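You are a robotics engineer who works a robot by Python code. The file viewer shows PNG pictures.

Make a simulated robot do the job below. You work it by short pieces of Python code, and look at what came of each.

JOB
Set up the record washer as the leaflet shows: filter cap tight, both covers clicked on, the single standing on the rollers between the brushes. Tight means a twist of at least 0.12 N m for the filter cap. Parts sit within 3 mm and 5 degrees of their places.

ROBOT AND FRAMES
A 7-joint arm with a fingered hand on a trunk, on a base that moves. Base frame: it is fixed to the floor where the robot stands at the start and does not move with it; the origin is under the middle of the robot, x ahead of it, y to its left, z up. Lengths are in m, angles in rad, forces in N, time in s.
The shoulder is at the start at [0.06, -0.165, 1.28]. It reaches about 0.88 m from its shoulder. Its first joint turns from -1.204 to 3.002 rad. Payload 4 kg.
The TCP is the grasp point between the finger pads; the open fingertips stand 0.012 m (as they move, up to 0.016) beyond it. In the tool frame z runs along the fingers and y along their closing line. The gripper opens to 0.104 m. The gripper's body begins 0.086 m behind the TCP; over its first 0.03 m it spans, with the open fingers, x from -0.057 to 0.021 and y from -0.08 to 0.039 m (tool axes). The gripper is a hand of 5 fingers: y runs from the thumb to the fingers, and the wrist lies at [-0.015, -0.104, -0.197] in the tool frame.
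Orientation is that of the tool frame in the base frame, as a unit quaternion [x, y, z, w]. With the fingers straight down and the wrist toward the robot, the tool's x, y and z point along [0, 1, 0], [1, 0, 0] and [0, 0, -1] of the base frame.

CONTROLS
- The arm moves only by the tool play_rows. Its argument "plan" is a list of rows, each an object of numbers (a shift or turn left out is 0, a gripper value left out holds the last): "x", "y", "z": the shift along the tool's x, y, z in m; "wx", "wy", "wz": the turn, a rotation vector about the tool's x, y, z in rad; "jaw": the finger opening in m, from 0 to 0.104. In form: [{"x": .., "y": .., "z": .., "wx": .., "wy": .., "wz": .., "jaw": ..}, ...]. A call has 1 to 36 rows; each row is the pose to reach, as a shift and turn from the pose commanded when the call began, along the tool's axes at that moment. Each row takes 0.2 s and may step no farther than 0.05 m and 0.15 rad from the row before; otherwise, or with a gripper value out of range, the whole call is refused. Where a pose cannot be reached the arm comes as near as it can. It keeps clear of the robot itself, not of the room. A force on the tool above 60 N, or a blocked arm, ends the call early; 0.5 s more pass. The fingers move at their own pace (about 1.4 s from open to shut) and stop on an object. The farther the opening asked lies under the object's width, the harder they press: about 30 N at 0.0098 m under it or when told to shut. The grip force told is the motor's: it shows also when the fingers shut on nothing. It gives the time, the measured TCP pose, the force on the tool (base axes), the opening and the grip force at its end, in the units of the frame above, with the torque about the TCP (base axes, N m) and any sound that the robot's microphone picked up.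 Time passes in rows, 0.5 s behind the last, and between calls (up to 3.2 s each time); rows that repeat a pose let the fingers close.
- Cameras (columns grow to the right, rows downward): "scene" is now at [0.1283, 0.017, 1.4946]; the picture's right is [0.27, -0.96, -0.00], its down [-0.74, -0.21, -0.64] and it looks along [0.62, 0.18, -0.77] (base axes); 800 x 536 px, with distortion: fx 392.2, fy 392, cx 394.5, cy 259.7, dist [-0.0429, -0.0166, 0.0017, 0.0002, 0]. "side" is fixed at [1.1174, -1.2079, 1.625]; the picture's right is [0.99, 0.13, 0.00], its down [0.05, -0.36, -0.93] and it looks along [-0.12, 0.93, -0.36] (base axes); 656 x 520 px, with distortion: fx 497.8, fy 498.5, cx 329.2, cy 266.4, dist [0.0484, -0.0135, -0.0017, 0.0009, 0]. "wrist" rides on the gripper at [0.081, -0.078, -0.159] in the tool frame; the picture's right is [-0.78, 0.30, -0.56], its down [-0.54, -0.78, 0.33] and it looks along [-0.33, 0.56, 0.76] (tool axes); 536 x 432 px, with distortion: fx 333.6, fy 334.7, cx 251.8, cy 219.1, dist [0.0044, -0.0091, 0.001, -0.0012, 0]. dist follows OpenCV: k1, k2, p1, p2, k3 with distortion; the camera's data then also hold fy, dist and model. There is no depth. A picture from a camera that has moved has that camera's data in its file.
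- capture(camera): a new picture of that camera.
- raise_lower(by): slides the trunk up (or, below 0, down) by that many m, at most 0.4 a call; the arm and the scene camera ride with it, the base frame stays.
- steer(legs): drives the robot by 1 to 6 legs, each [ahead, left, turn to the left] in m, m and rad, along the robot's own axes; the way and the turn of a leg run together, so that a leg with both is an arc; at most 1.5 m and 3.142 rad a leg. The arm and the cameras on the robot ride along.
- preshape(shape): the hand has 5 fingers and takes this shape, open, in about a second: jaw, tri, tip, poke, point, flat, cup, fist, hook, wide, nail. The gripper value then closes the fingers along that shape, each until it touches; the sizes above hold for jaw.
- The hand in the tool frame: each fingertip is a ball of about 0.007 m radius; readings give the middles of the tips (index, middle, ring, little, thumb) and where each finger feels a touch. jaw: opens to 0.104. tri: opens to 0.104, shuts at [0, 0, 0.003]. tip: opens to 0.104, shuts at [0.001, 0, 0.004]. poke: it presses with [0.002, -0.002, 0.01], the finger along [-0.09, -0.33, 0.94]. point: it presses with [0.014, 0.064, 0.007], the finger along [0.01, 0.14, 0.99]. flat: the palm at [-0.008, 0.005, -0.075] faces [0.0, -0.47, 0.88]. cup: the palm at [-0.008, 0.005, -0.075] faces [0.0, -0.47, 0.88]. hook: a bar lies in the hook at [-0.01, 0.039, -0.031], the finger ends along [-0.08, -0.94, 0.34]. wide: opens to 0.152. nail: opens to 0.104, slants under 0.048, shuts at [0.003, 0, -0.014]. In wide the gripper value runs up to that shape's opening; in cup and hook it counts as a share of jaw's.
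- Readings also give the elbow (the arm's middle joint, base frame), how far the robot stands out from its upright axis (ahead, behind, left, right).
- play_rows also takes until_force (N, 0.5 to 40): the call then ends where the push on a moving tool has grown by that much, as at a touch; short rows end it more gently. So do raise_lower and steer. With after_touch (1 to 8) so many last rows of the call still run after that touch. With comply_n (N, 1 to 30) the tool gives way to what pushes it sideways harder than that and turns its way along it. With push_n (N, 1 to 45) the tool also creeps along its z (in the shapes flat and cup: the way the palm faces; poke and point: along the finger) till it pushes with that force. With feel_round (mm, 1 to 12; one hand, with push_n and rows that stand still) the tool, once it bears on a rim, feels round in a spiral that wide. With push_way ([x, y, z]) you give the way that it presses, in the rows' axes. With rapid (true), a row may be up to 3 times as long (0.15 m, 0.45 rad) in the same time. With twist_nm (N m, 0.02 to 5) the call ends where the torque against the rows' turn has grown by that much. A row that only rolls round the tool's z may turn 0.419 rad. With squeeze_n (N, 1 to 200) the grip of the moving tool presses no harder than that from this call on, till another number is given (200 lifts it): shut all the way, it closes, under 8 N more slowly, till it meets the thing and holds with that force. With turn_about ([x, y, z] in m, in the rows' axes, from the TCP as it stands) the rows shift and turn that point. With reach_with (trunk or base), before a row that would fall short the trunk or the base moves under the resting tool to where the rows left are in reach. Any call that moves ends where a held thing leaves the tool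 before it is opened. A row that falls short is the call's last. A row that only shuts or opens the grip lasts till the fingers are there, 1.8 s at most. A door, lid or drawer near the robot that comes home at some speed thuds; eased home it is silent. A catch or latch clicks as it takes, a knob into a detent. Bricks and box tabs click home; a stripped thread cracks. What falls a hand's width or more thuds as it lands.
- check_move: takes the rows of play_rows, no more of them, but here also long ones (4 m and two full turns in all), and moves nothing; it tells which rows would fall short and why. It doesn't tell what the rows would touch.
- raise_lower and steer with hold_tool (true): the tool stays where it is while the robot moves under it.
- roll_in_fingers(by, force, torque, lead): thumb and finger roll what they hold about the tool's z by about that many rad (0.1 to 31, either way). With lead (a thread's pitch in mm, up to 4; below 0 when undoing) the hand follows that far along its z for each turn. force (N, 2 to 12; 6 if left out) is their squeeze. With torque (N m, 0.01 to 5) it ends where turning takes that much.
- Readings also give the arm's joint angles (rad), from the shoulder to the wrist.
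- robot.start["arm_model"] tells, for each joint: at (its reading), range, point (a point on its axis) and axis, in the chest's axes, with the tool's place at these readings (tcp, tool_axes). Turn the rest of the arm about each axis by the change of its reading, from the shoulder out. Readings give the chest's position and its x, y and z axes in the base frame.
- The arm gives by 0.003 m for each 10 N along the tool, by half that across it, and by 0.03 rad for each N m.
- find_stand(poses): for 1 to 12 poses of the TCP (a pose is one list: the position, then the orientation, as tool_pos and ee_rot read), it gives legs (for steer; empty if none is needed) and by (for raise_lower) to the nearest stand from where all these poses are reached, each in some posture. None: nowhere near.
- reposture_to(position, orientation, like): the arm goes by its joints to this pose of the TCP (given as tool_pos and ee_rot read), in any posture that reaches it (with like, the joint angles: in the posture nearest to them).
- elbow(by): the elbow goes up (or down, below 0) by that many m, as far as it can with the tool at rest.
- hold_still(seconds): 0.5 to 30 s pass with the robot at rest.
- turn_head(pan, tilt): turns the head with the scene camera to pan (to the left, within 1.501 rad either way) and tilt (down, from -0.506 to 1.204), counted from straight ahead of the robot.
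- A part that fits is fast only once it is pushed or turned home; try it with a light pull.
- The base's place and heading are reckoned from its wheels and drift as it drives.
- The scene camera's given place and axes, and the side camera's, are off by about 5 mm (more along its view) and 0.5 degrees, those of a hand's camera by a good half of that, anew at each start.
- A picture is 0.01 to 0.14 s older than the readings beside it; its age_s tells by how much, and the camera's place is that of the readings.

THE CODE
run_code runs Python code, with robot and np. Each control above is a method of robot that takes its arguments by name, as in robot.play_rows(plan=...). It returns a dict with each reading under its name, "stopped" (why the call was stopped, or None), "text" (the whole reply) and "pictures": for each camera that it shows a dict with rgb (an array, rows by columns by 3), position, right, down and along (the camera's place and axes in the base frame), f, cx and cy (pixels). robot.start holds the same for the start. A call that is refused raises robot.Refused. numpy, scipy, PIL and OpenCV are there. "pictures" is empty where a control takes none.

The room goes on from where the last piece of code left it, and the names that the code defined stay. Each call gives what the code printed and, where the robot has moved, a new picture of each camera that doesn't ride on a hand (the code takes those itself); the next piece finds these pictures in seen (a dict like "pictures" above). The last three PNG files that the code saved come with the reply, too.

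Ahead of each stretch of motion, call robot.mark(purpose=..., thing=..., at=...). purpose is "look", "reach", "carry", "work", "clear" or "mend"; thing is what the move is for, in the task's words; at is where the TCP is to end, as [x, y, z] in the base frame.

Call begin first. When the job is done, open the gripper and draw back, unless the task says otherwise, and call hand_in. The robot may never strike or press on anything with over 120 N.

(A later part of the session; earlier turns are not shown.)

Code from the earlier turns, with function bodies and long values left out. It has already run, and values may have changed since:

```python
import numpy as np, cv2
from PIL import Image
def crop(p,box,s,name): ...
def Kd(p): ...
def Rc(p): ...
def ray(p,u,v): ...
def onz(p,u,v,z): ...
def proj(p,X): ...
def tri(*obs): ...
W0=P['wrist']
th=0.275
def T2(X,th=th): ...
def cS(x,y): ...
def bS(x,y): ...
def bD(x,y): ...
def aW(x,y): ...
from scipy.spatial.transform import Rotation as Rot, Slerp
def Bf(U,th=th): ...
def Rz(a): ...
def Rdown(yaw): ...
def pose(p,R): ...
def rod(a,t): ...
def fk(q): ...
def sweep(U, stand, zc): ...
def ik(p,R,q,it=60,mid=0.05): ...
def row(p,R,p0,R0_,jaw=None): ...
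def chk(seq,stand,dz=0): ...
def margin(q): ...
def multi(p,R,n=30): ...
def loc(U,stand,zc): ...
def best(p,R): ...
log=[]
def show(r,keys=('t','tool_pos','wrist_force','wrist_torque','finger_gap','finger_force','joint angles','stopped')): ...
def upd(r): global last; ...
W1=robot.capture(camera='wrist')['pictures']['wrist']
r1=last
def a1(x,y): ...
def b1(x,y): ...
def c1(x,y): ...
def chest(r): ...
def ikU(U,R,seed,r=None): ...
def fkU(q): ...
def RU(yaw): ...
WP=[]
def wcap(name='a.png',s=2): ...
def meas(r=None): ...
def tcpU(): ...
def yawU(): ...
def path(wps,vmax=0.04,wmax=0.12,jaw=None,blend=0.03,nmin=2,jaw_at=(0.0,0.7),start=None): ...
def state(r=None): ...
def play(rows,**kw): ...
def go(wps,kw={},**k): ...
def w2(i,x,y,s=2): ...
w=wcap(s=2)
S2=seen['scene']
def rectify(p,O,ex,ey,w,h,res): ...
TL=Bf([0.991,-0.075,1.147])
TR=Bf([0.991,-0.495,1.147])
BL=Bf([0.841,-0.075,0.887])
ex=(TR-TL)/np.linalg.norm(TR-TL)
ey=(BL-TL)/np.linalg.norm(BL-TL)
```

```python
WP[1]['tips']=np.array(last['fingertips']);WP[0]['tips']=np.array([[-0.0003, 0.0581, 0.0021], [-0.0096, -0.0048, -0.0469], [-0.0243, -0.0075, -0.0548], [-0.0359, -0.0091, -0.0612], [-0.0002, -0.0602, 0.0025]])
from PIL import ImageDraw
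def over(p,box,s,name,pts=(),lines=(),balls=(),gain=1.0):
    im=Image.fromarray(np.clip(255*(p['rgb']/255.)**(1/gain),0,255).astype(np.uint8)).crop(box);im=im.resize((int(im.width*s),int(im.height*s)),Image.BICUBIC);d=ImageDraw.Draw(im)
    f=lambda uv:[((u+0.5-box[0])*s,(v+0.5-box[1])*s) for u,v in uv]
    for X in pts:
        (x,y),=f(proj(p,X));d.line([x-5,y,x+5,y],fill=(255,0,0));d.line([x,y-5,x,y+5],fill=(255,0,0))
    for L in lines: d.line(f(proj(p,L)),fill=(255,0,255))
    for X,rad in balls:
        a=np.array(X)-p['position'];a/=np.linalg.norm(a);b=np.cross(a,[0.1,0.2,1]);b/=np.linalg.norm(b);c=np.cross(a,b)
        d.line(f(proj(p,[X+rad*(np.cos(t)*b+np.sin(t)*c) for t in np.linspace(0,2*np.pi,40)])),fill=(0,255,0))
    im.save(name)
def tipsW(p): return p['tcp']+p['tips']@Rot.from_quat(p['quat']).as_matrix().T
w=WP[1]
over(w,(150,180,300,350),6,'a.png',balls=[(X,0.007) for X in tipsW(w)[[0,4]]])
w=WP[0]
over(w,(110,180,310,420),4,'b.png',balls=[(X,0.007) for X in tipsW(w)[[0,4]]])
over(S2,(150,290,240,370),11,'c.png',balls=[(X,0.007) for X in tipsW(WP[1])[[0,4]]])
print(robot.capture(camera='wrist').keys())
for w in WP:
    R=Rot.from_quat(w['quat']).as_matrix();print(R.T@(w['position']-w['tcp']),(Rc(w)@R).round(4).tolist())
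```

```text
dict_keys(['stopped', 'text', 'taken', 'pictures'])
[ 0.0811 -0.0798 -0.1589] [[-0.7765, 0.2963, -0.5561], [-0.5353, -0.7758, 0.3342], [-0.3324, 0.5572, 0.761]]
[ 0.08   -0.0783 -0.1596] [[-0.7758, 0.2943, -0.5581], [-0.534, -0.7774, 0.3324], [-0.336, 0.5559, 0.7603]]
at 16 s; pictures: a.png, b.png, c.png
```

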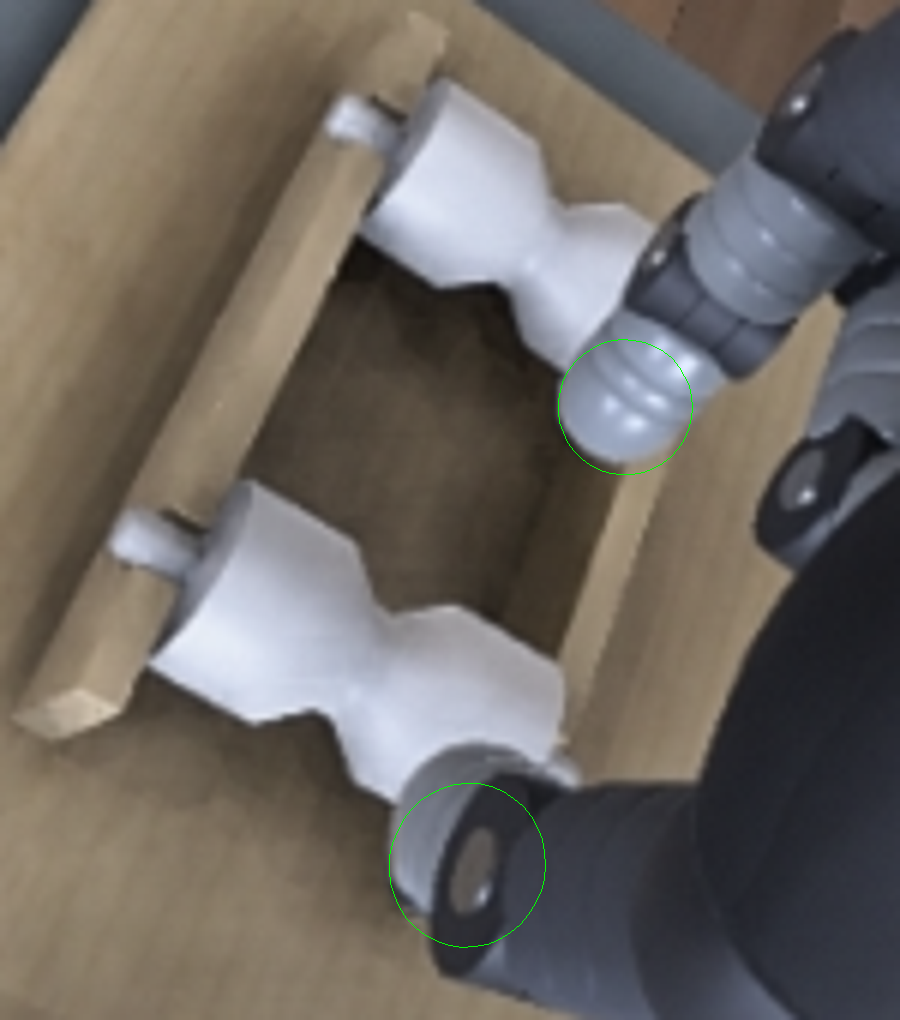

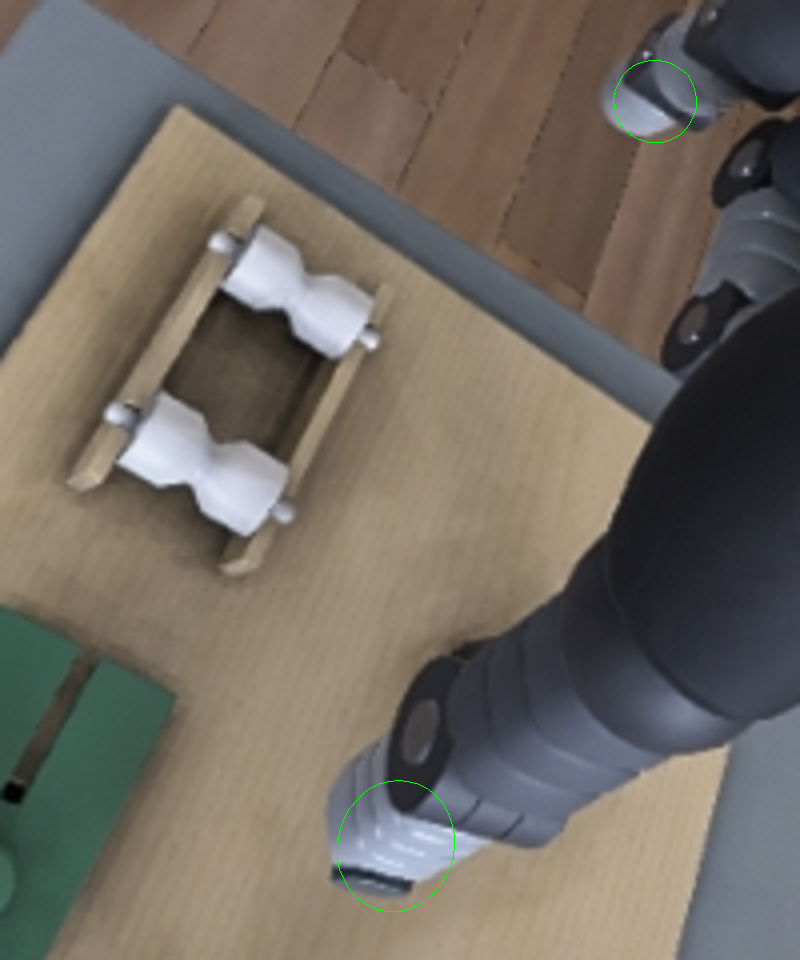

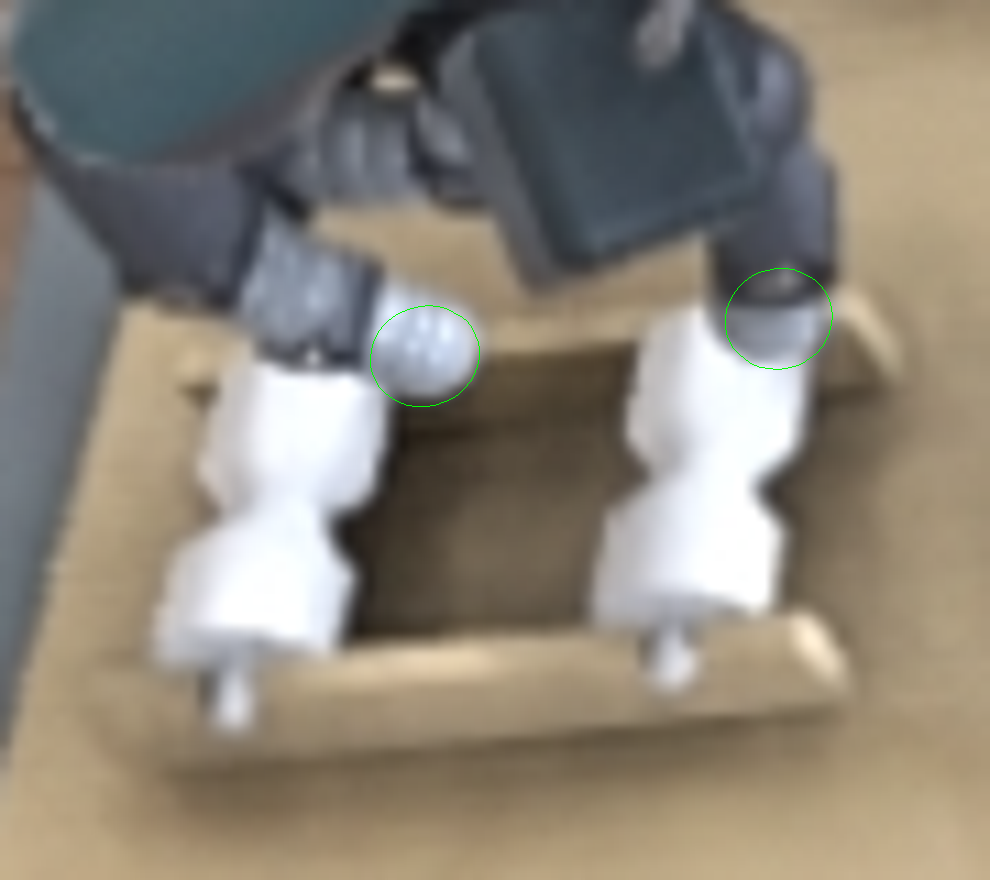

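```python
def orth(M):
    u,s,vt=np.linalg.svd(M);return u@vt
for w,rr in((W0,robot.start),(W1,r1)):
    p0,R=meas(rr);print(R.T@(w['position']-p0),(Rc(w)@R).round(4).tolist())
p0,R=meas(robot.start);Mt=R.T@(W0['position']-p0);MR=orth(Rc(W0)@R)
def toolof(w):
    R=orth(Rc(w)).T@MR;return w['position']-R@Mt,R
c=robot.capture(camera='wrist');print(c['text'])
w=c['pictures']['wrist']
for x in (WP[0],WP[1],w): 
    p,R=toolof(x);print(T2(p),(Rz(-th)@R)[:,2],np.degrees(np.arctan2(*(Rz(-th)@R)[[1,0],1])),x['age_s'])
print(T2(WP[0]['tcp']),T2(WP[1]['tcp']))
print(np.abs(w['rgb'].astype(int)-WP[1]['rgb']).mean())
g=lambda a:cv2.cvtColor(a,cv2.COLOR_RGB2GRAY).astype(np.float32)
print(cv2.phaseCorrelate(g(w['rgb'])[150:330,100:240],g(WP[1]['rgb'])[150:330,100:240]))
```

```text
[ 0.0822 -0.0781 -0.1604] [[-0.7754, 0.2973, -0.5571], [-0.5355, -0.7769, 0.3311], [-0.3344, 0.5551, 0.7616]]
[ 0.0788 -0.0772 -0.161 ] [[-0.7774, 0.2952, -0.5554], [-0.5326, -0.7787, 0.3316], [-0.3345, 0.5535, 0.7626]]
taken
[0.5555 0.3106 1.1481] [-0.0042  0.0027 -1.    ] 89.90187663669724 0.131
[0.573  0.3483 0.9613] [-0.0017  0.0004 -1.    ] 88.00592543346193 0.131
[0.573  0.3483 0.9613] [-0.0017  0.0004 -1.    ] 88.00592543346193 0.131
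[0.5549 0.312  1.1496] [0.5707 0.3484 0.9619]
2.739869806062281
((-0.002326545795952484, -0.01182764009938353), 0.9848262875168412)
at 16 s; pictures: none, as the robot has not moved
```

```python
W0['tcp']=np.array(robot.start['tool_pos']);W0['quat']=np.array(robot.start['ee_rot']);W1['tcp']=np.array(r1['tool_pos']);W1['quat']=np.array(r1['ee_rot'])
def mount():
    ts=[];Rs=[]
    for w in [W0,W1]+WP:
        R=Rot.from_quat(w['quat']).as_matrix();ts.append(R.T@(w['position']-w['tcp']));Rs.append(Rc(w)@R)
    return np.mean(ts,0),orth(np.mean(Rs,0))
Mt,MR=mount();print(Mt,MR)
def cam_from_tool(w,t=None,Rm=None):
    R=Rot.from_quat(w['quat']).as_matrix();c=dict(w);Rr=(MR if Rm is None else Rm)@R.T
    c['position']=w['tcp']+R@(Mt if t is None else t);c['right'],c['down'],c['along']=Rr;return c
def cr(p,box,s): return lambda x,y:(p,box[0]+x/s-0.5,box[1]+y/s-0.5)
for f in (lambda w:w,cam_from_tool):
    A=cr(f(WP[1]),(150,180),6);B=cr(f(WP[0]),(110,180),4);C=cr(S2,(150,290),11)
    for k,o in {'r1 waist':[A(352,664),B(203,465),C(720,478)],'r2 waist':[A(530,248),B(298,293),C(278,514)],'r1 pin':[A(130,535),B(116,414),C(673,670)],'r2 pin':[A(346,117),B(220,243),C(233,710)],'r1 farpin':[A(562,775),B(284,513)]}.items():
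        X,e=tri(*o);print(k,T2(X),e,T2(tri(*o[:2])[0]), 'at z=.914',T2(onz(*o[0],0.914)))
```

```text
[ 0.0805 -0.0784 -0.16  ] [[-0.7763  0.2958 -0.5567]
 [-0.5344 -0.7772  0.3323]
 [-0.3343  0.5554  0.7614]]
r1 waist [0.57   0.3493 0.9154] [0.0011, 0.0015, 0.0026] [0.5692 0.35   0.9172] at z=.914 [0.5705 0.351  0.914 ]
r2 waist [0.5729 0.4123 0.9158] [0.0009, 0.0013, 0.0006] [0.5745 0.4156 0.91  ] at z=.914 [0.5735 0.4124 0.914 ]
r1 pin [0.5403 0.3514 0.9149] [0.0005, 0.0009, 0.0013] [0.5397 0.3513 0.9174] at z=.914 [0.5407 0.3523 0.914 ]
r2 pin [0.5434 0.4149 0.9136] [0.0004, 0.0009, 0.0005] [0.544  0.4169 0.9105] at z=.914 [0.5436 0.4143 0.914 ]
r1 farpin [0.5961 0.3474 0.9227] [0.0002, 0.0002] [0.5961 0.3474 0.9227] at z=.914 [0.6008 0.3508 0.914 ]
r1 waist [0.5725 0.3517 0.9098] [0.0014, 0.0017, 0.0029] [0.5746 0.3559 0.9012] at z=.914 [0.5697 0.3509 0.914 ]
r2 waist [0.5751 0.4153 0.9111] [0.0014, 0.0014, 0.0013] [0.5782 0.4218 0.9   ] at z=.914 [0.5726 0.4124 0.914 ]
r1 pin [0.5416 0.353  0.9115] [0.0011, 0.0013, 0.0016] [0.5447 0.3595 0.8947] at z=.914 [0.5399 0.3522 0.914 ]
r2 pin [0.5446 0.4169 0.9106] [0.001, 0.0012, 0.001] [0.5464 0.4227 0.9013] at z=.914 [0.5427 0.4142 0.914 ]
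r1 farpin [0.6014 0.3516 0.9114] [0.0001, 0.0001] [0.6014 0.3516 0.9114] at z=.914 [0.6    0.3508 0.914 ]
at 16 s; pictures: none, as the robot has not moved
```

```python
A=cr(WP[1],(150,180),6);C=cr(S2,(150,290),11)
p0,Rm=meas()
for k,o in {'index dip':[A(655,258),C(313,355)],'index tip':[A(622,397),C(425,345)],'thumb ip':[A(475,870),C(785,277)]}.items():
    X,e=tri(*o);print(k,Rm.T@(X-p0),e)
def onplane(p,u,v,X0,n):
    o,r=ray(p,u,v);return o+r*((np.array(X0)-o)@n)/(r@n)
for k,o in {'dip':A(655,258),'pip':A(797,103),'thumb ip':A(475,870),'mid dip':A(797,490)}.items():
    print(k,Rm.T@(onplane(*o,p0+Rm@[0.008,0,0],Rm[:,0])-p0))
```

```text
index dip [ 0.011   0.0281 -0.0163] [0.001, 0.001]
index tip [ 0.007   0.0165 -0.0102] [0.0005, 0.0005]
thumb ip [ 0.0091 -0.0347 -0.0203] [0.002, 0.002]
dip [ 0.008   0.0333 -0.008 ]
pip [ 0.008   0.0449 -0.0263]
thumb ip [ 0.008  -0.0318 -0.0151]
mid dip [ 0.008  -0.0046 -0.0455]
at 16 s; pictures: none, as the robot has not moved
```

```python
r=go([([0.5705,0.3515,0.9175],RU(87.7))],vmax=0.02,jaw=0.028,kw=dict(until_force=4))
if not r['stopped']:
    r=play([{'jaw':0.0}],squeeze_n=10)
w=wcap(None);w['tips']=np.array(last['fingertips'])
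crop(w,(150,200,330,380),5,'b.png')
```

```text
t 18.6 U [0.5711 0.3502 0.9166] yaw 87.0 z [ 0.002 -0.    -1.   ] F(U) [-0.6  0.3 -0.2] M(U) [-0.   -0.01 -0.03] gap 0.0274 grip 0.1 q [1.126, 0.188, -1.482, 1.48, 1.236, -0.894, -0.175] stopped None
    fingertips: [[0.0001, 0.0212, 0.0046], [-0.0083, -0.0034, -0.0475], [-0.0243, -0.0075, -0.0548], [-0.0362, -0.0085, -0.0615], [0.0004, -0.0218, 0.0024]]
    joints allow a turn about the tool's z of: [2.618, -1.571]
t 20.3 U [0.5725 0.3512 0.9193] yaw 86.9 z [ 0.004  0.001 -1.   ] F(U) [4.1 1.2 2.9] M(U) [ 0.03 -0.01 -0.06] gap 0.0041 grip 4.4 q [1.129, 0.188, -1.48, 1.48, 1.236, -0.894, -0.173] stopped None
    mean force: [0.78, 1.08, 1.22]
    fingertips: [[0.0025, 0.0073, 0.0041], [-0.0089, -0.0037, -0.0526], [-0.025, -0.0071, -0.0604], [-0.0366, -0.0081, -0.0658], [0.0007, -0.0083, 0.0019]]
    touch: [[0.0054, 0.0048, 0.0067], -, -, -, [0.001, -0.0068, 0.0083]]
    joints allow a turn about the tool's z of: [2.618, -1.571]
wrist pic 2
at 20 s; pictures: scene, side, b.png
```

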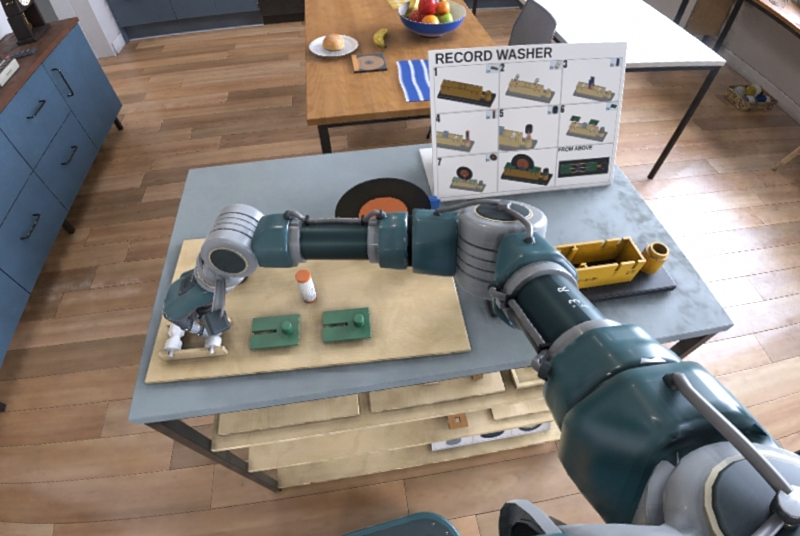

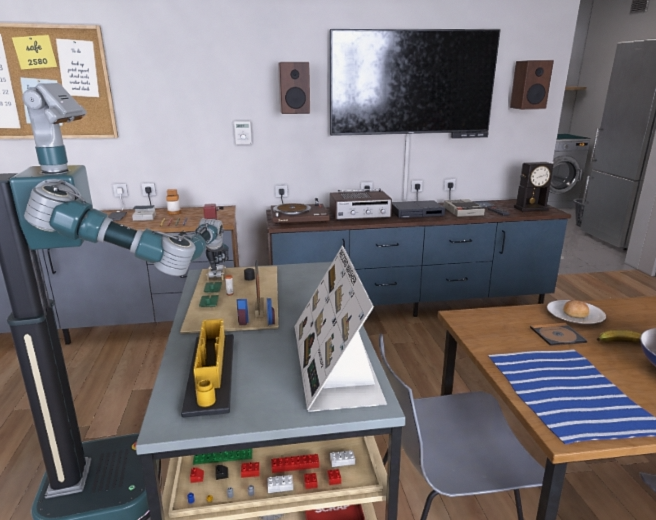

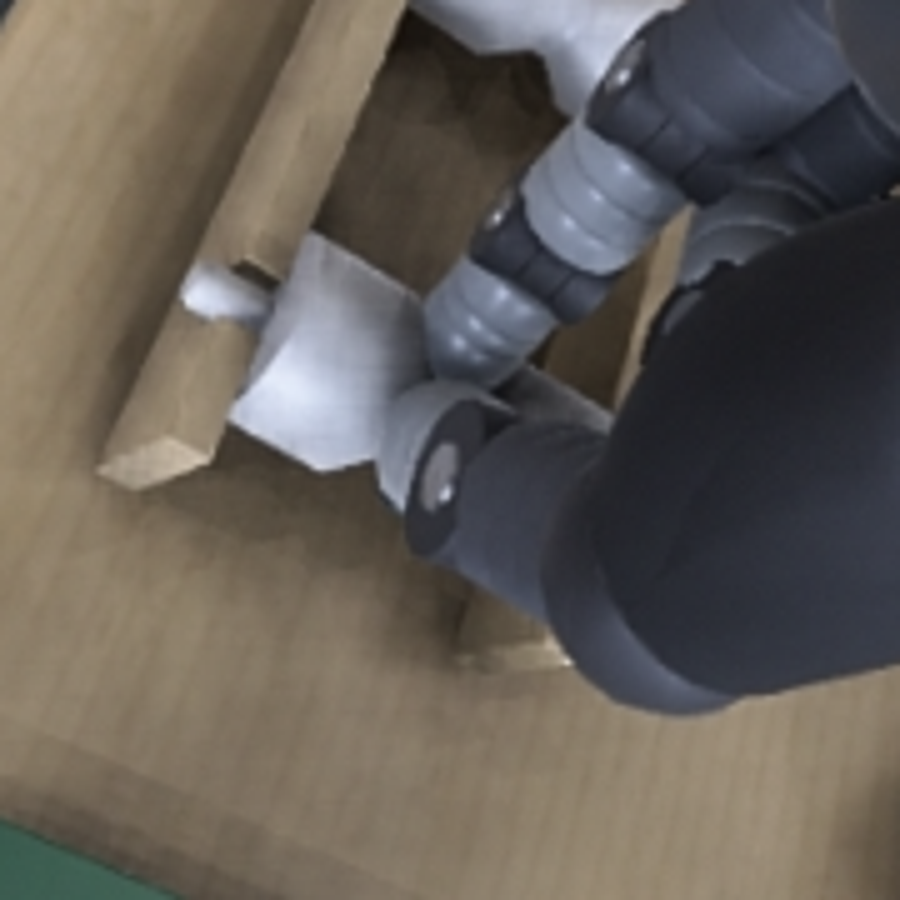

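```python
for f in (lambda w:w,cam_from_tool):
    A=cr(f(WP[1]),(150,180),6);B=cr(f(WP[0]),(110,180),4);C=cr(S2,(150,290),11);E=cr(f(WP[2]),(150,200),5)
    for k,o in {'r1 pin':[E(205,290),A(130,535),B(116,414),C(673,670)],'rail corner':[E(100,470),A(14,718),B(70,482)],'rail corner in':[E(168,437),A(85,689),B(92,470)]}.items():
        X,e=tri(*o);print(k,T2(X),e,T2(tri(*o[:2])[0]),T2(tri(*o[:3])[0]))
print(T2(toolof(WP[2])[0]),T2(WP[2]['tcp']))
S3=seen['scene']
over(S3,(150,290,240,370),11,'c.png',balls=[(X,0.007) for X in tipsW(WP[2])[[0,4]]])
over(WP[2],(150,200,330,380),5,'b.png',balls=[(X,0.007) for X in tipsW(WP[2])[[0,4]]])
over(seen['side'],(190,245,250,295),16,'a.png',balls=[(X,0.007) for X in tipsW(WP[2])[[0,4]]])
```

```text
r1 pin [0.54   0.3515 0.914 ] [0.0016, 0.0009, 0.0009, 0.0014] [0.5482 0.3643 0.8833] [0.5422 0.3558 0.9037]
rail corner [0.5415 0.3346 0.894 ] [0.0005, 0.0008, 0.0005] [0.5469 0.3402 0.8745] [0.5415 0.3346 0.894 ]
rail corner in [0.5433 0.3367 0.9081] [0.0008, 0.0014, 0.0007] [0.5517 0.3454 0.8807] [0.5433 0.3367 0.9081]
r1 pin [0.5414 0.3532 0.91  ] [0.002, 0.0007, 0.0017, 0.0019] [0.5473 0.3634 0.8845] [0.5456 0.3608 0.8906]
rail corner [0.5456 0.3393 0.8772] [0.0005, 0.0002, 0.0006] [0.5452 0.3385 0.8789] [0.5456 0.3393 0.8772]
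rail corner in [0.5471 0.3412 0.8937] [0.0005, 0.0005, 0.0008] [0.5503 0.344  0.8838] [0.5471 0.3412 0.8937]
[0.5727 0.352  0.9193] [0.5725 0.3512 0.9193]
at 20 s; pictures: c.png, b.png, a.png
```

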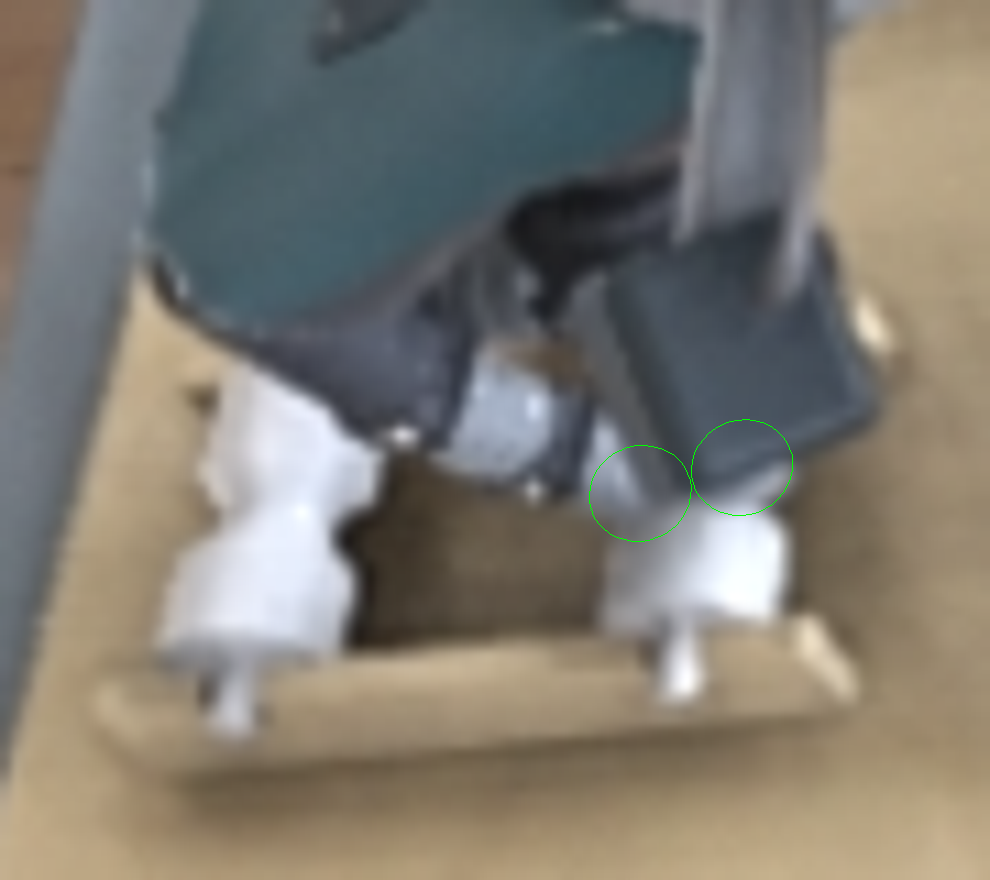

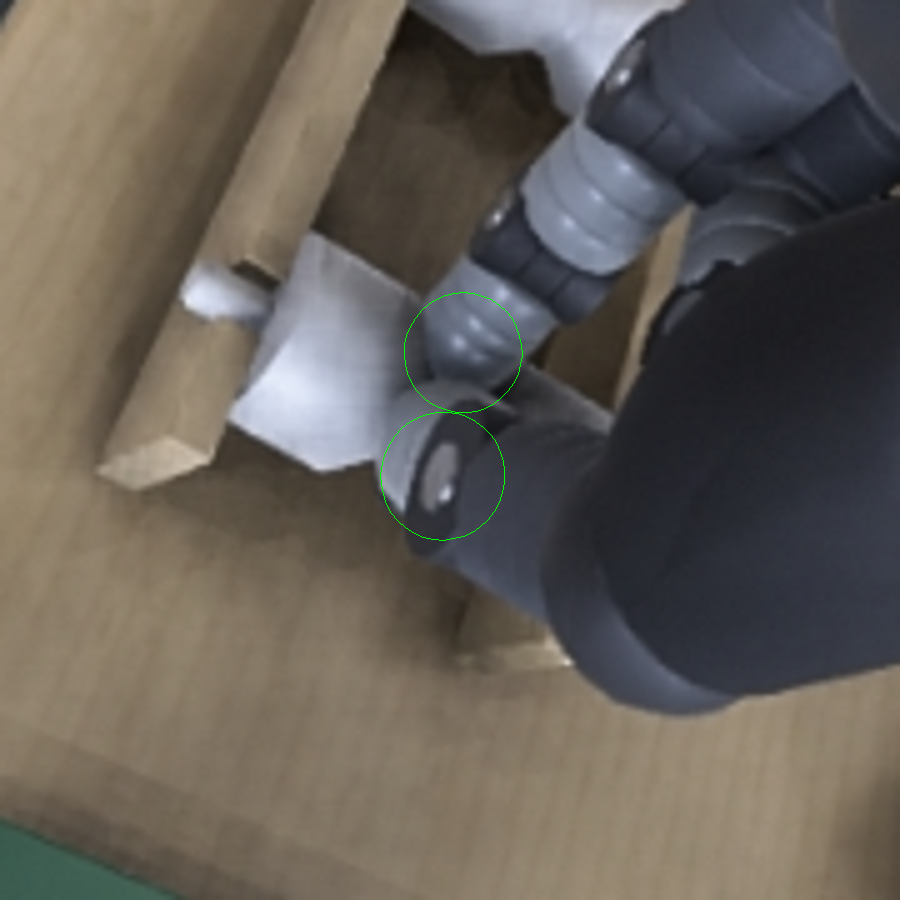

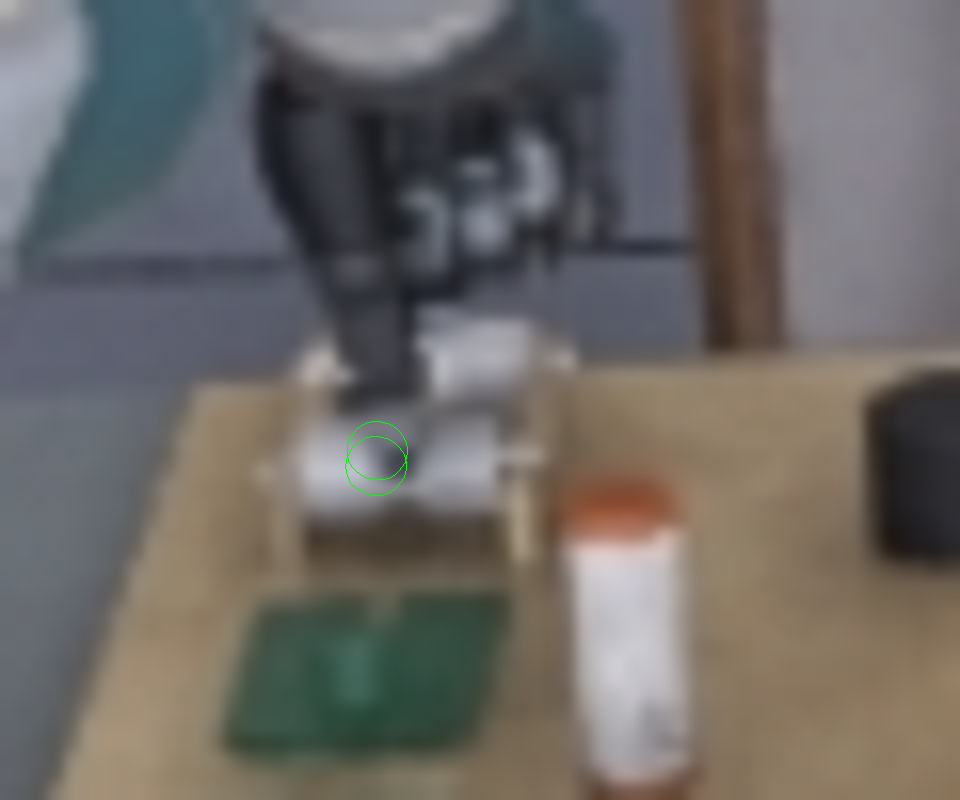

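```python
robot.mark(purpose='mend',thing='first roller',at=list(Bf([0.5735,0.3515,0.908])))
r=play([{'jaw':0.028}])
r=go([([0.5735,0.3515,0.908],RU(87.7))],vmax=0.01,kw=dict(until_force=3))
if not r['stopped']:
    r=play([{'jaw':0.0}],squeeze_n=10)
w=wcap(None);w['tips']=np.array(last['fingertips'])
over(w,(150,200,330,380),5,'b.png',balls=[(X,0.007) for X in tipsW(w)[[0,4]]])
```

```text
t 22.2 U [0.5727 0.3507 0.9197] yaw 86.9 z [ 0.004  0.001 -1.   ] F(U) [-0.1 -0.4 -1.2] M(U) [-0.02 -0.03 -0.01] gap 0.0294 grip 0.0 q [1.129, 0.19, -1.478, 1.48, 1.239, -0.895, -0.176] stopped None
    mean force: [-0.19, 0.21, 1.02]
    fingertips: [[0.0012, 0.021, 0.004], [-0.0082, -0.0038, -0.0475], [-0.0257, -0.0061, -0.0549], [-0.0367, -0.0075, -0.0633], [-0.0007, -0.0217, 0.0033]]
    joints allow a turn about the tool's z of: [2.618, -1.571]
t 23.5 U [0.5714 0.3527 0.9059] yaw 87.8 z [ 0.     0.002 -1.   ] F(U) [-0.3  0.4  0.2] M(U) [-0.    0.02 -0.04] gap 0.0299 grip 0.1 q [1.107, 0.18, -1.485, 1.45, 1.248, -0.876, -0.222] stopped None
    fingertips: [[0.0012, 0.021, 0.004], [-0.0082, -0.0038, -0.0475], [-0.0257, -0.0061, -0.0549], [-0.0359, -0.0082, -0.0615], [-0.0007, -0.0217, 0.0033]]
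    joints allow a turn about the tool's z of: [2.618, -1.396]
t 24.8 U [0.5722 0.3532 0.9061] yaw 87.8 z [ 0.003  0.004 -1.   ] F(U) [0.7 0.3 0.4] M(U) [ 0.01 -0.02  0.01] gap 0.012 grip 4.4 q [1.107, 0.18, -1.485, 1.45, 1.248, -0.876, -0.222] stopped None
    mean force: [0.1, 0.2, -0.03]
    fingertips: [[0.0005, 0.0115, 0.0045], [-0.0076, -0.0037, -0.0479], [-0.0247, -0.0065, -0.055], [-0.036, -0.0079, -0.0636], [0.0002, -0.0145, 0.0024]]
    touch: [[0.0023, 0.0083, 0.002], -, -, -, [0.0008, -0.0088, 0.0015]]
    joints allow a turn about the tool's z of: [2.618, -1.396]
wrist pic 3
at 25 s; pictures: scene, side, b.png
```

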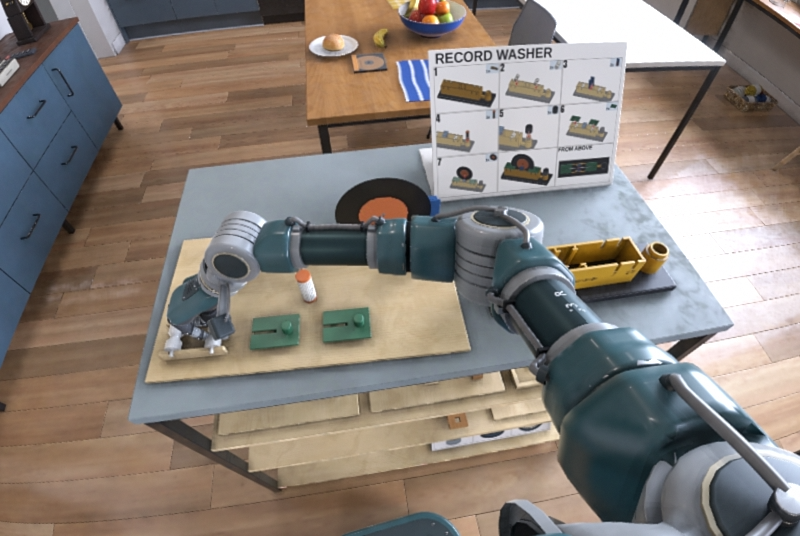

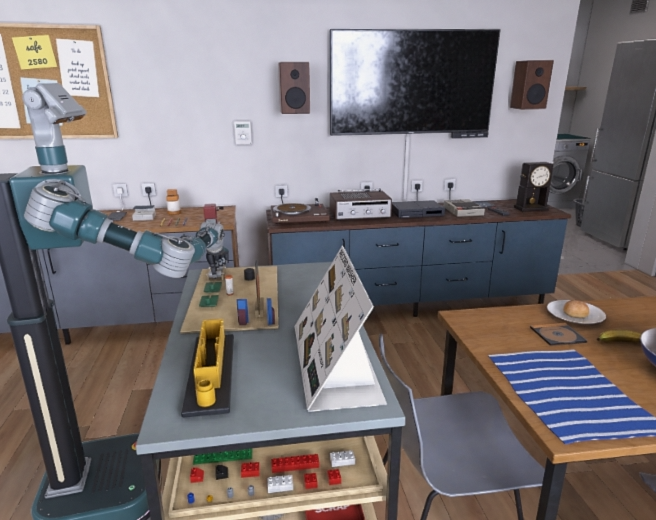

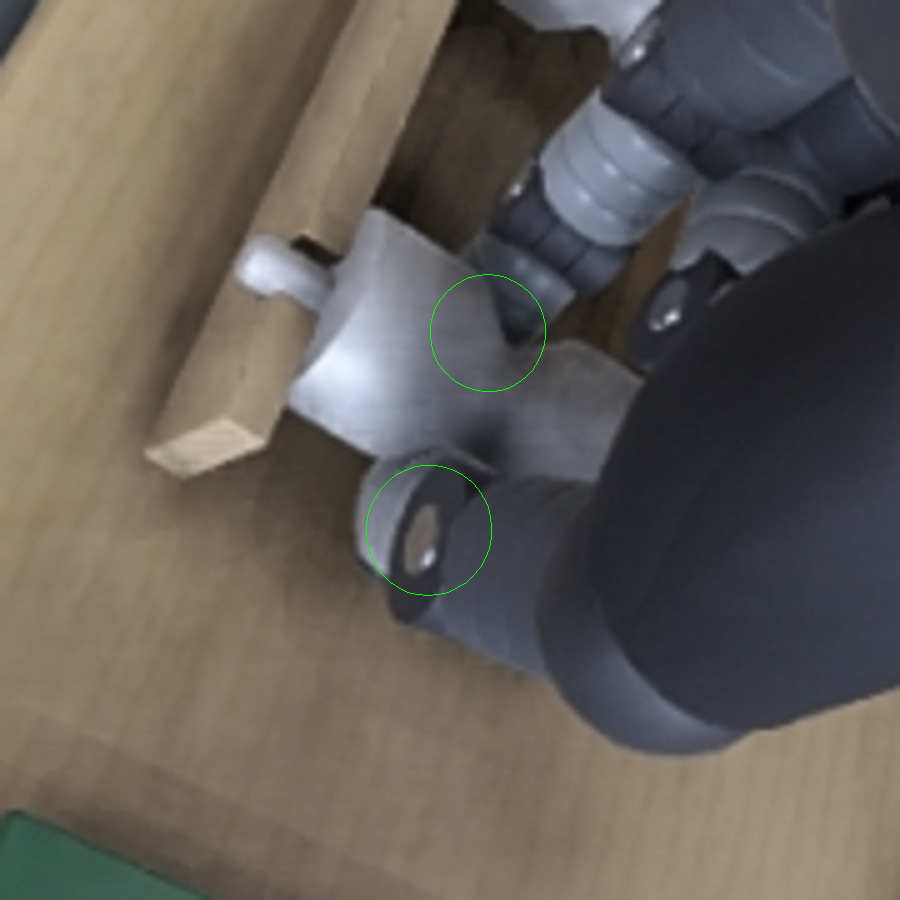

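```python
# track the commanded pose so that reading noise does not enter the moves
cp,cR=Bf([0.555,0.31,1.15]),RU(90)
tg_=[([0.571,0.35,0.962],RU(87.5),16.1),([0.5705,0.3515,0.9175],RU(87.7),18.6),([0.5735,0.3515,0.908],RU(87.7),23.5)]
for U,R,t in tg_:
    i=[l['t'] for l in log].index(t);pm,Rm=meas(log[i-1])
    cp=cp+cR@Rm.T@(Bf(U)-pm);cR=cR@Rm.T@R
    print(T2(cp),T2(log[i]['tool_pos']),Rot.from_matrix(meas(log[i])[1]@cR.T).as_rotvec())
cmd=[cp,cR]
def cmdU(): return T2(cmd[0])
def play(rows,**kw):
    r=upd(robot.play_rows(plan=rows,**kw))
    if r['stopped'] or any(k in kw for k in('push_n','comply_n')):
        cmd[0],cmd[1]=meas(r)
    else:
        l=rows[-1];d=np.array([l.get(k,0) for k in 'xyz']);w=np.array([l.get(k,0) for k in('wx','wy','wz')])
        cmd[0]=cmd[0]+cmd[1]@d;cmd[1]=cmd[1]@Rot.from_rotvec(w).as_matrix()
    log[-1]['cmd']=(cmd[0].copy(),cmd[1].copy())
    state();print('    meas-cmd mm',(1000*T2(meas()[0]-cmd[0])).round(1),'rot mrad',(1000*T2(Rot.from_matrix(meas()[1]@cmd[1].T).as_rotvec())).round(0));return r
def go(wps,kw={},**k):
    rows=path(wps,start=tuple(cmd),**k)
    c=robot.check_move(plan=rows)
    if not c['text'].startswith('every row is in reach'):
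        print('CHECK',c['text']);raise Exception('short')
    return play(rows,**kw)
def wcap(name='a.png',s=2):
    p=robot.capture(camera='wrist')['pictures']['wrist'];p['tcp']=np.array(last['tool_pos']);p['quat']=np.array(last['ee_rot']);p['tips']=np.array(last['fingertips']);p['cmd']=(cmd[0].copy(),cmd[1].copy());p['q']=np.array(last['joint angles']);p['chest']=chest(last);WP.append(p)
    if name: Image.fromarray(p['rgb']).resize((536*s,432*s),Image.BICUBIC).save(name)
    print('wrist pic',len(WP)-1,'tool from cam',T2(toolof(p)[0]));return p
for k,o in {'slotR near':b1(925,227),'slotR far':b1(833,90),'slotL near':b1(400,297),'slotL far':b1(336,149)}.items(): print(k,T2(onz(*o,0.954)))
c0=cmdU()
robot.mark(purpose='carry',thing='first roller',at=list(Bf([0.608,-0.342,0.942])))
r=go([([c0[0],c0[1],1.01],None),([0.585,0.0,1.03],RU(89)),([0.607,-0.342,1.0],RU(90))],blend=0.04)
w=wcap()
```

```text
[0.5714 0.348  0.9624] [0.5707 0.3484 0.9619] [-0.0025  0.0037  0.0089]
[0.5715 0.3512 0.918 ] [0.5711 0.3502 0.9166] [-0.0023  0.0018 -0.0035]
[0.5722 0.352  0.9063] [0.5714 0.3527 0.9059] [ 0.0019  0.0002 -0.0038]
slotR near [ 0.5818 -0.346   0.954 ]
slotR far [ 0.6345 -0.3432  0.954 ]
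slotL near [ 0.5812 -0.1848  0.954 ]
slotL far [ 0.6348 -0.185   0.954 ]
t 30.3 U [ 0.6097 -0.3428  0.9999] yaw 89.9 z [ 0.  0. -1.] F(U) [-0.1 -0.1  0.9] M(U) [0.   0.05 0.02] gap 0.0041 grip 4.1 q [1.035, 1.335, -1.121, 1.082, 2.131, -1.574, -1.78] stopped None
    fingertips: [[0.0011, 0.0064, 0.0031], [-0.0073, -0.0033, -0.0564], [-0.0251, -0.0049, -0.0628], [-0.0361, -0.0072, -0.0693], [0.0, -0.0073, 0.0023]]
    touch: [[0.0021, 0.007, -0.0059], -, -, -, [0.0015, -0.0062, -0.0067]]
    joints allow a turn about the tool's z of: [1.396, -1.396]
    meas-cmd mm [ 2.7 -0.8 -0.1] rot mrad [ 0. -0. -2.]
wrist pic 4 tool from cam [ 0.6083 -0.342   1.0001]
at 30 s; pictures: scene, side, a.png
```

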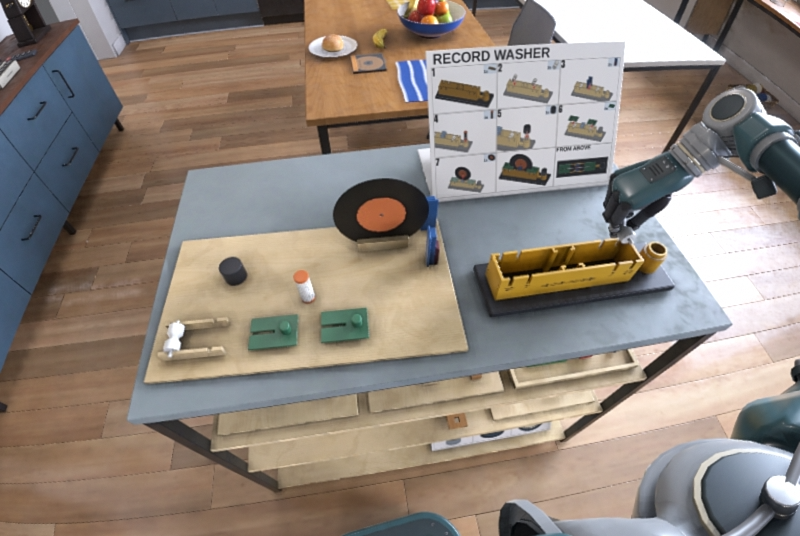

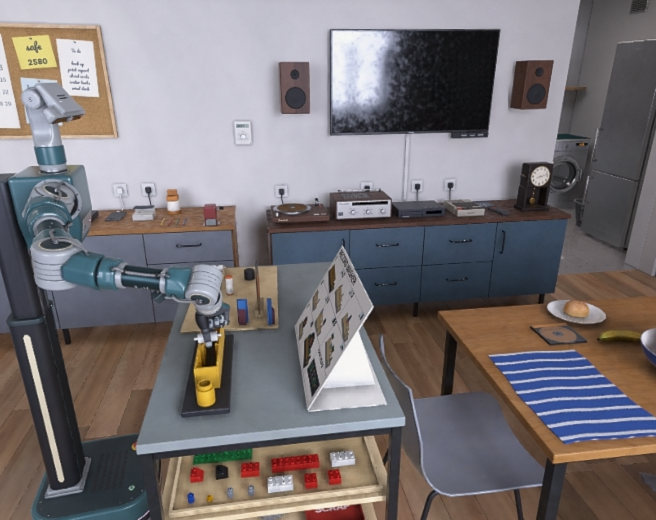

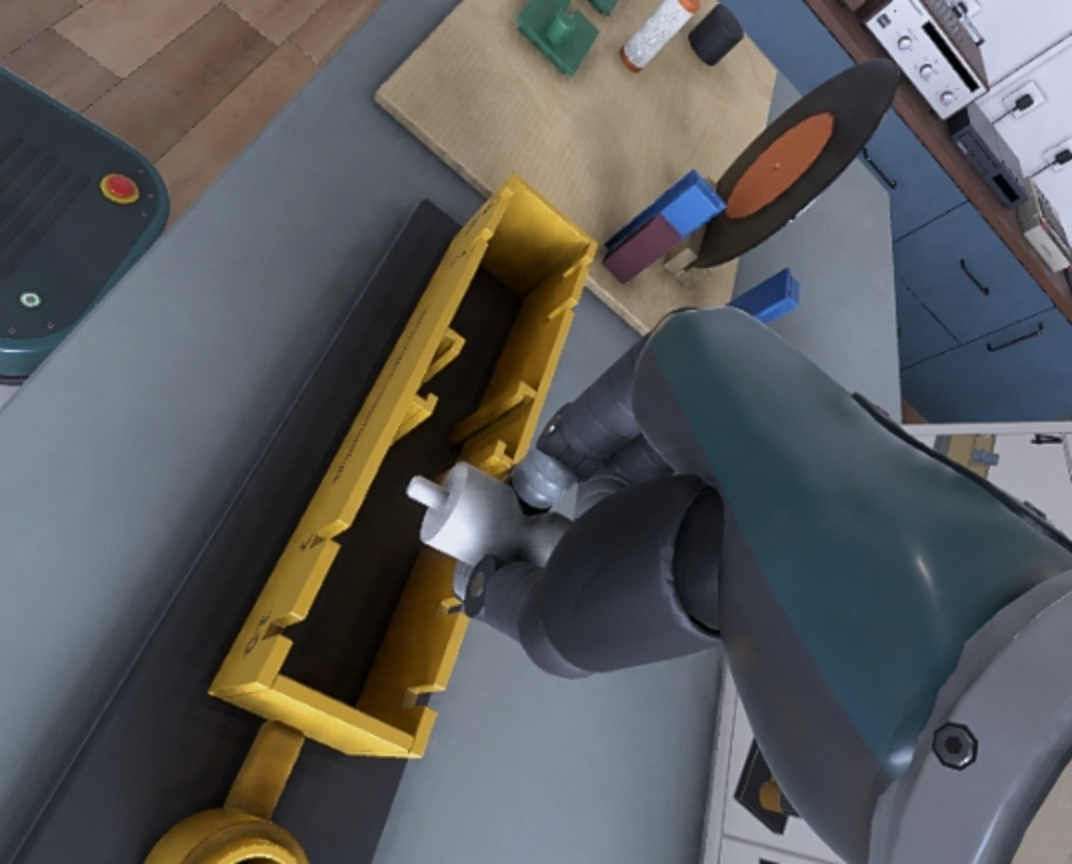

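```python
S4=seen['scene'];D4=seen['side']
over(WP[4],(185,205,305,325),8,'a.png',gain=1.3)
over(WP[4],(90,240,250,400),7,'b.png',gain=1.3)
over(WP[4],(170,70,320,250),6,'c.png',gain=1.3)
```

```text
at 30 s; pictures: a.png, b.png, c.png
```

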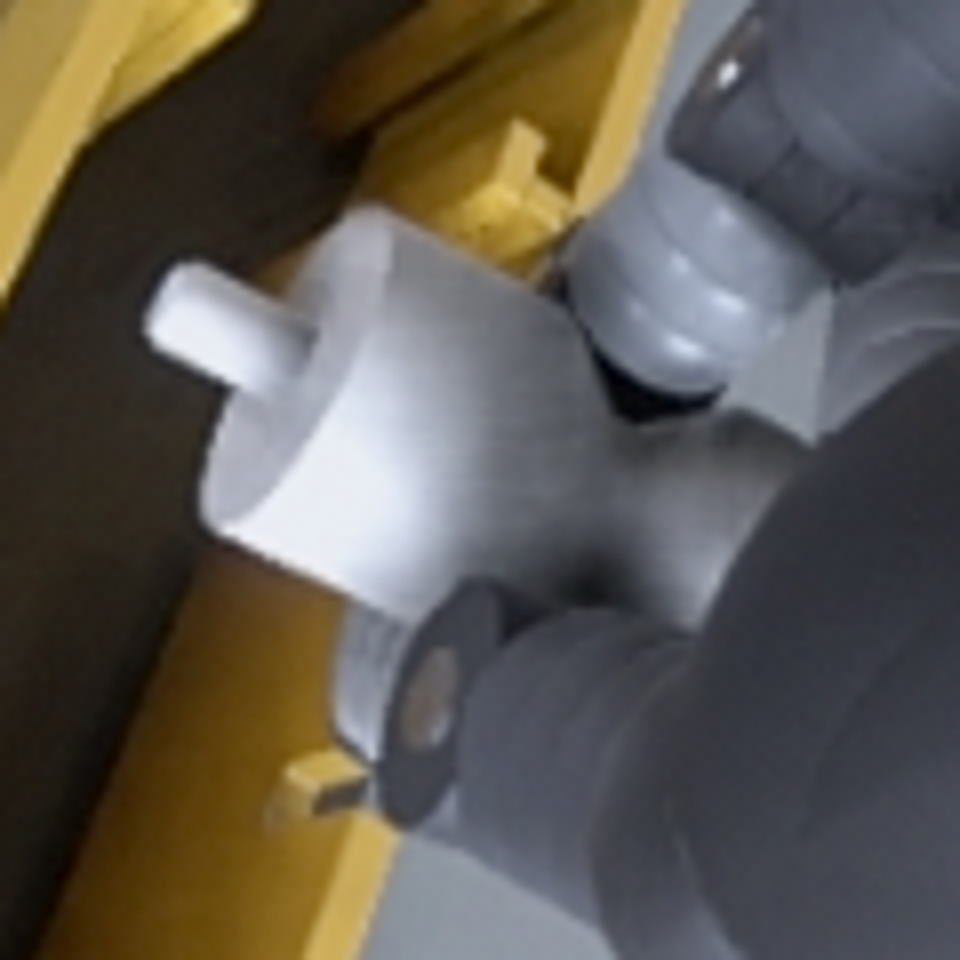

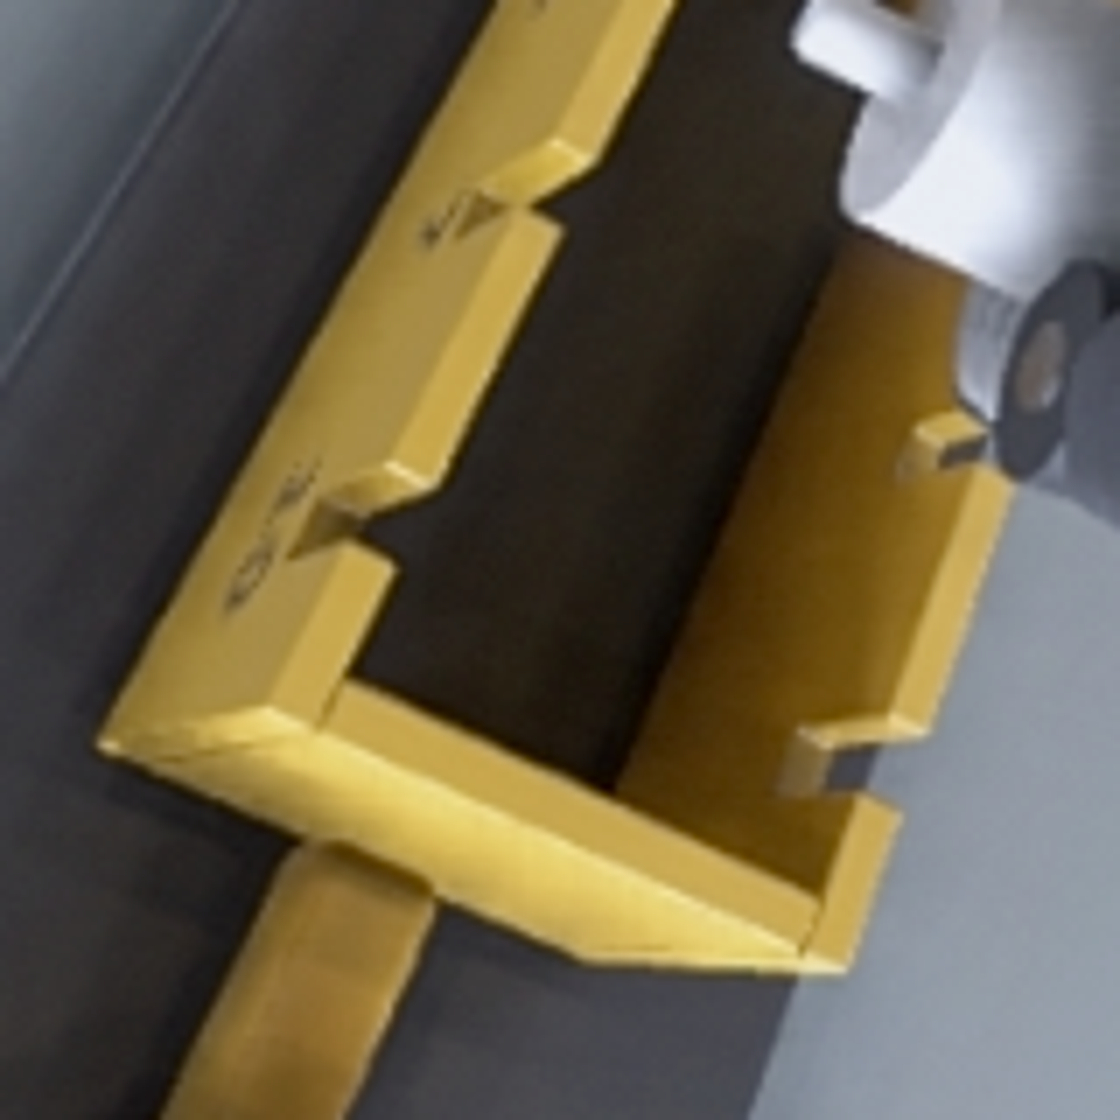

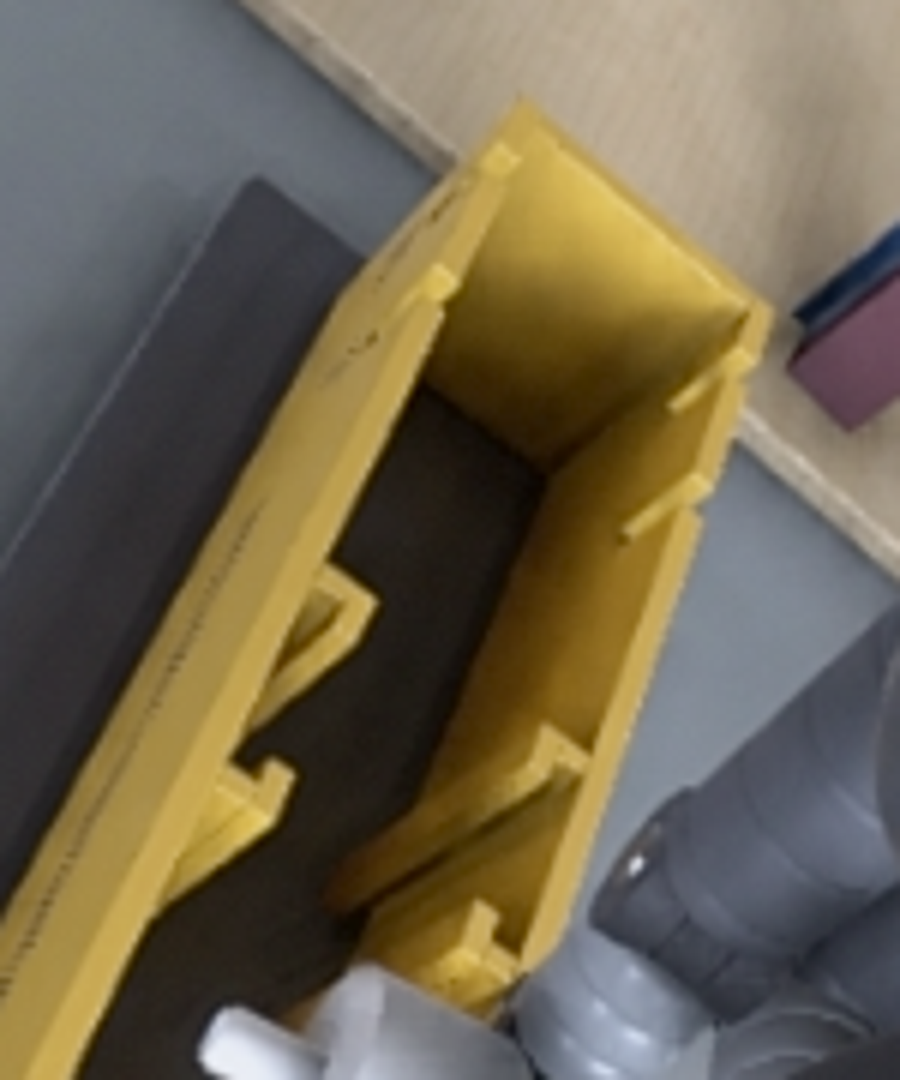

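```python
over(S4,(585,200,675,290),11,'a.png',balls=[(X,0.007) for X in tipsW(WP[4])[[0,4]]])
over(D4,(175,310,240,390),13,'b.png',balls=[(X,0.007) for X in tipsW(WP[4])[[0,4]]])
```

```text
at 30 s; pictures: a.png, b.png
```

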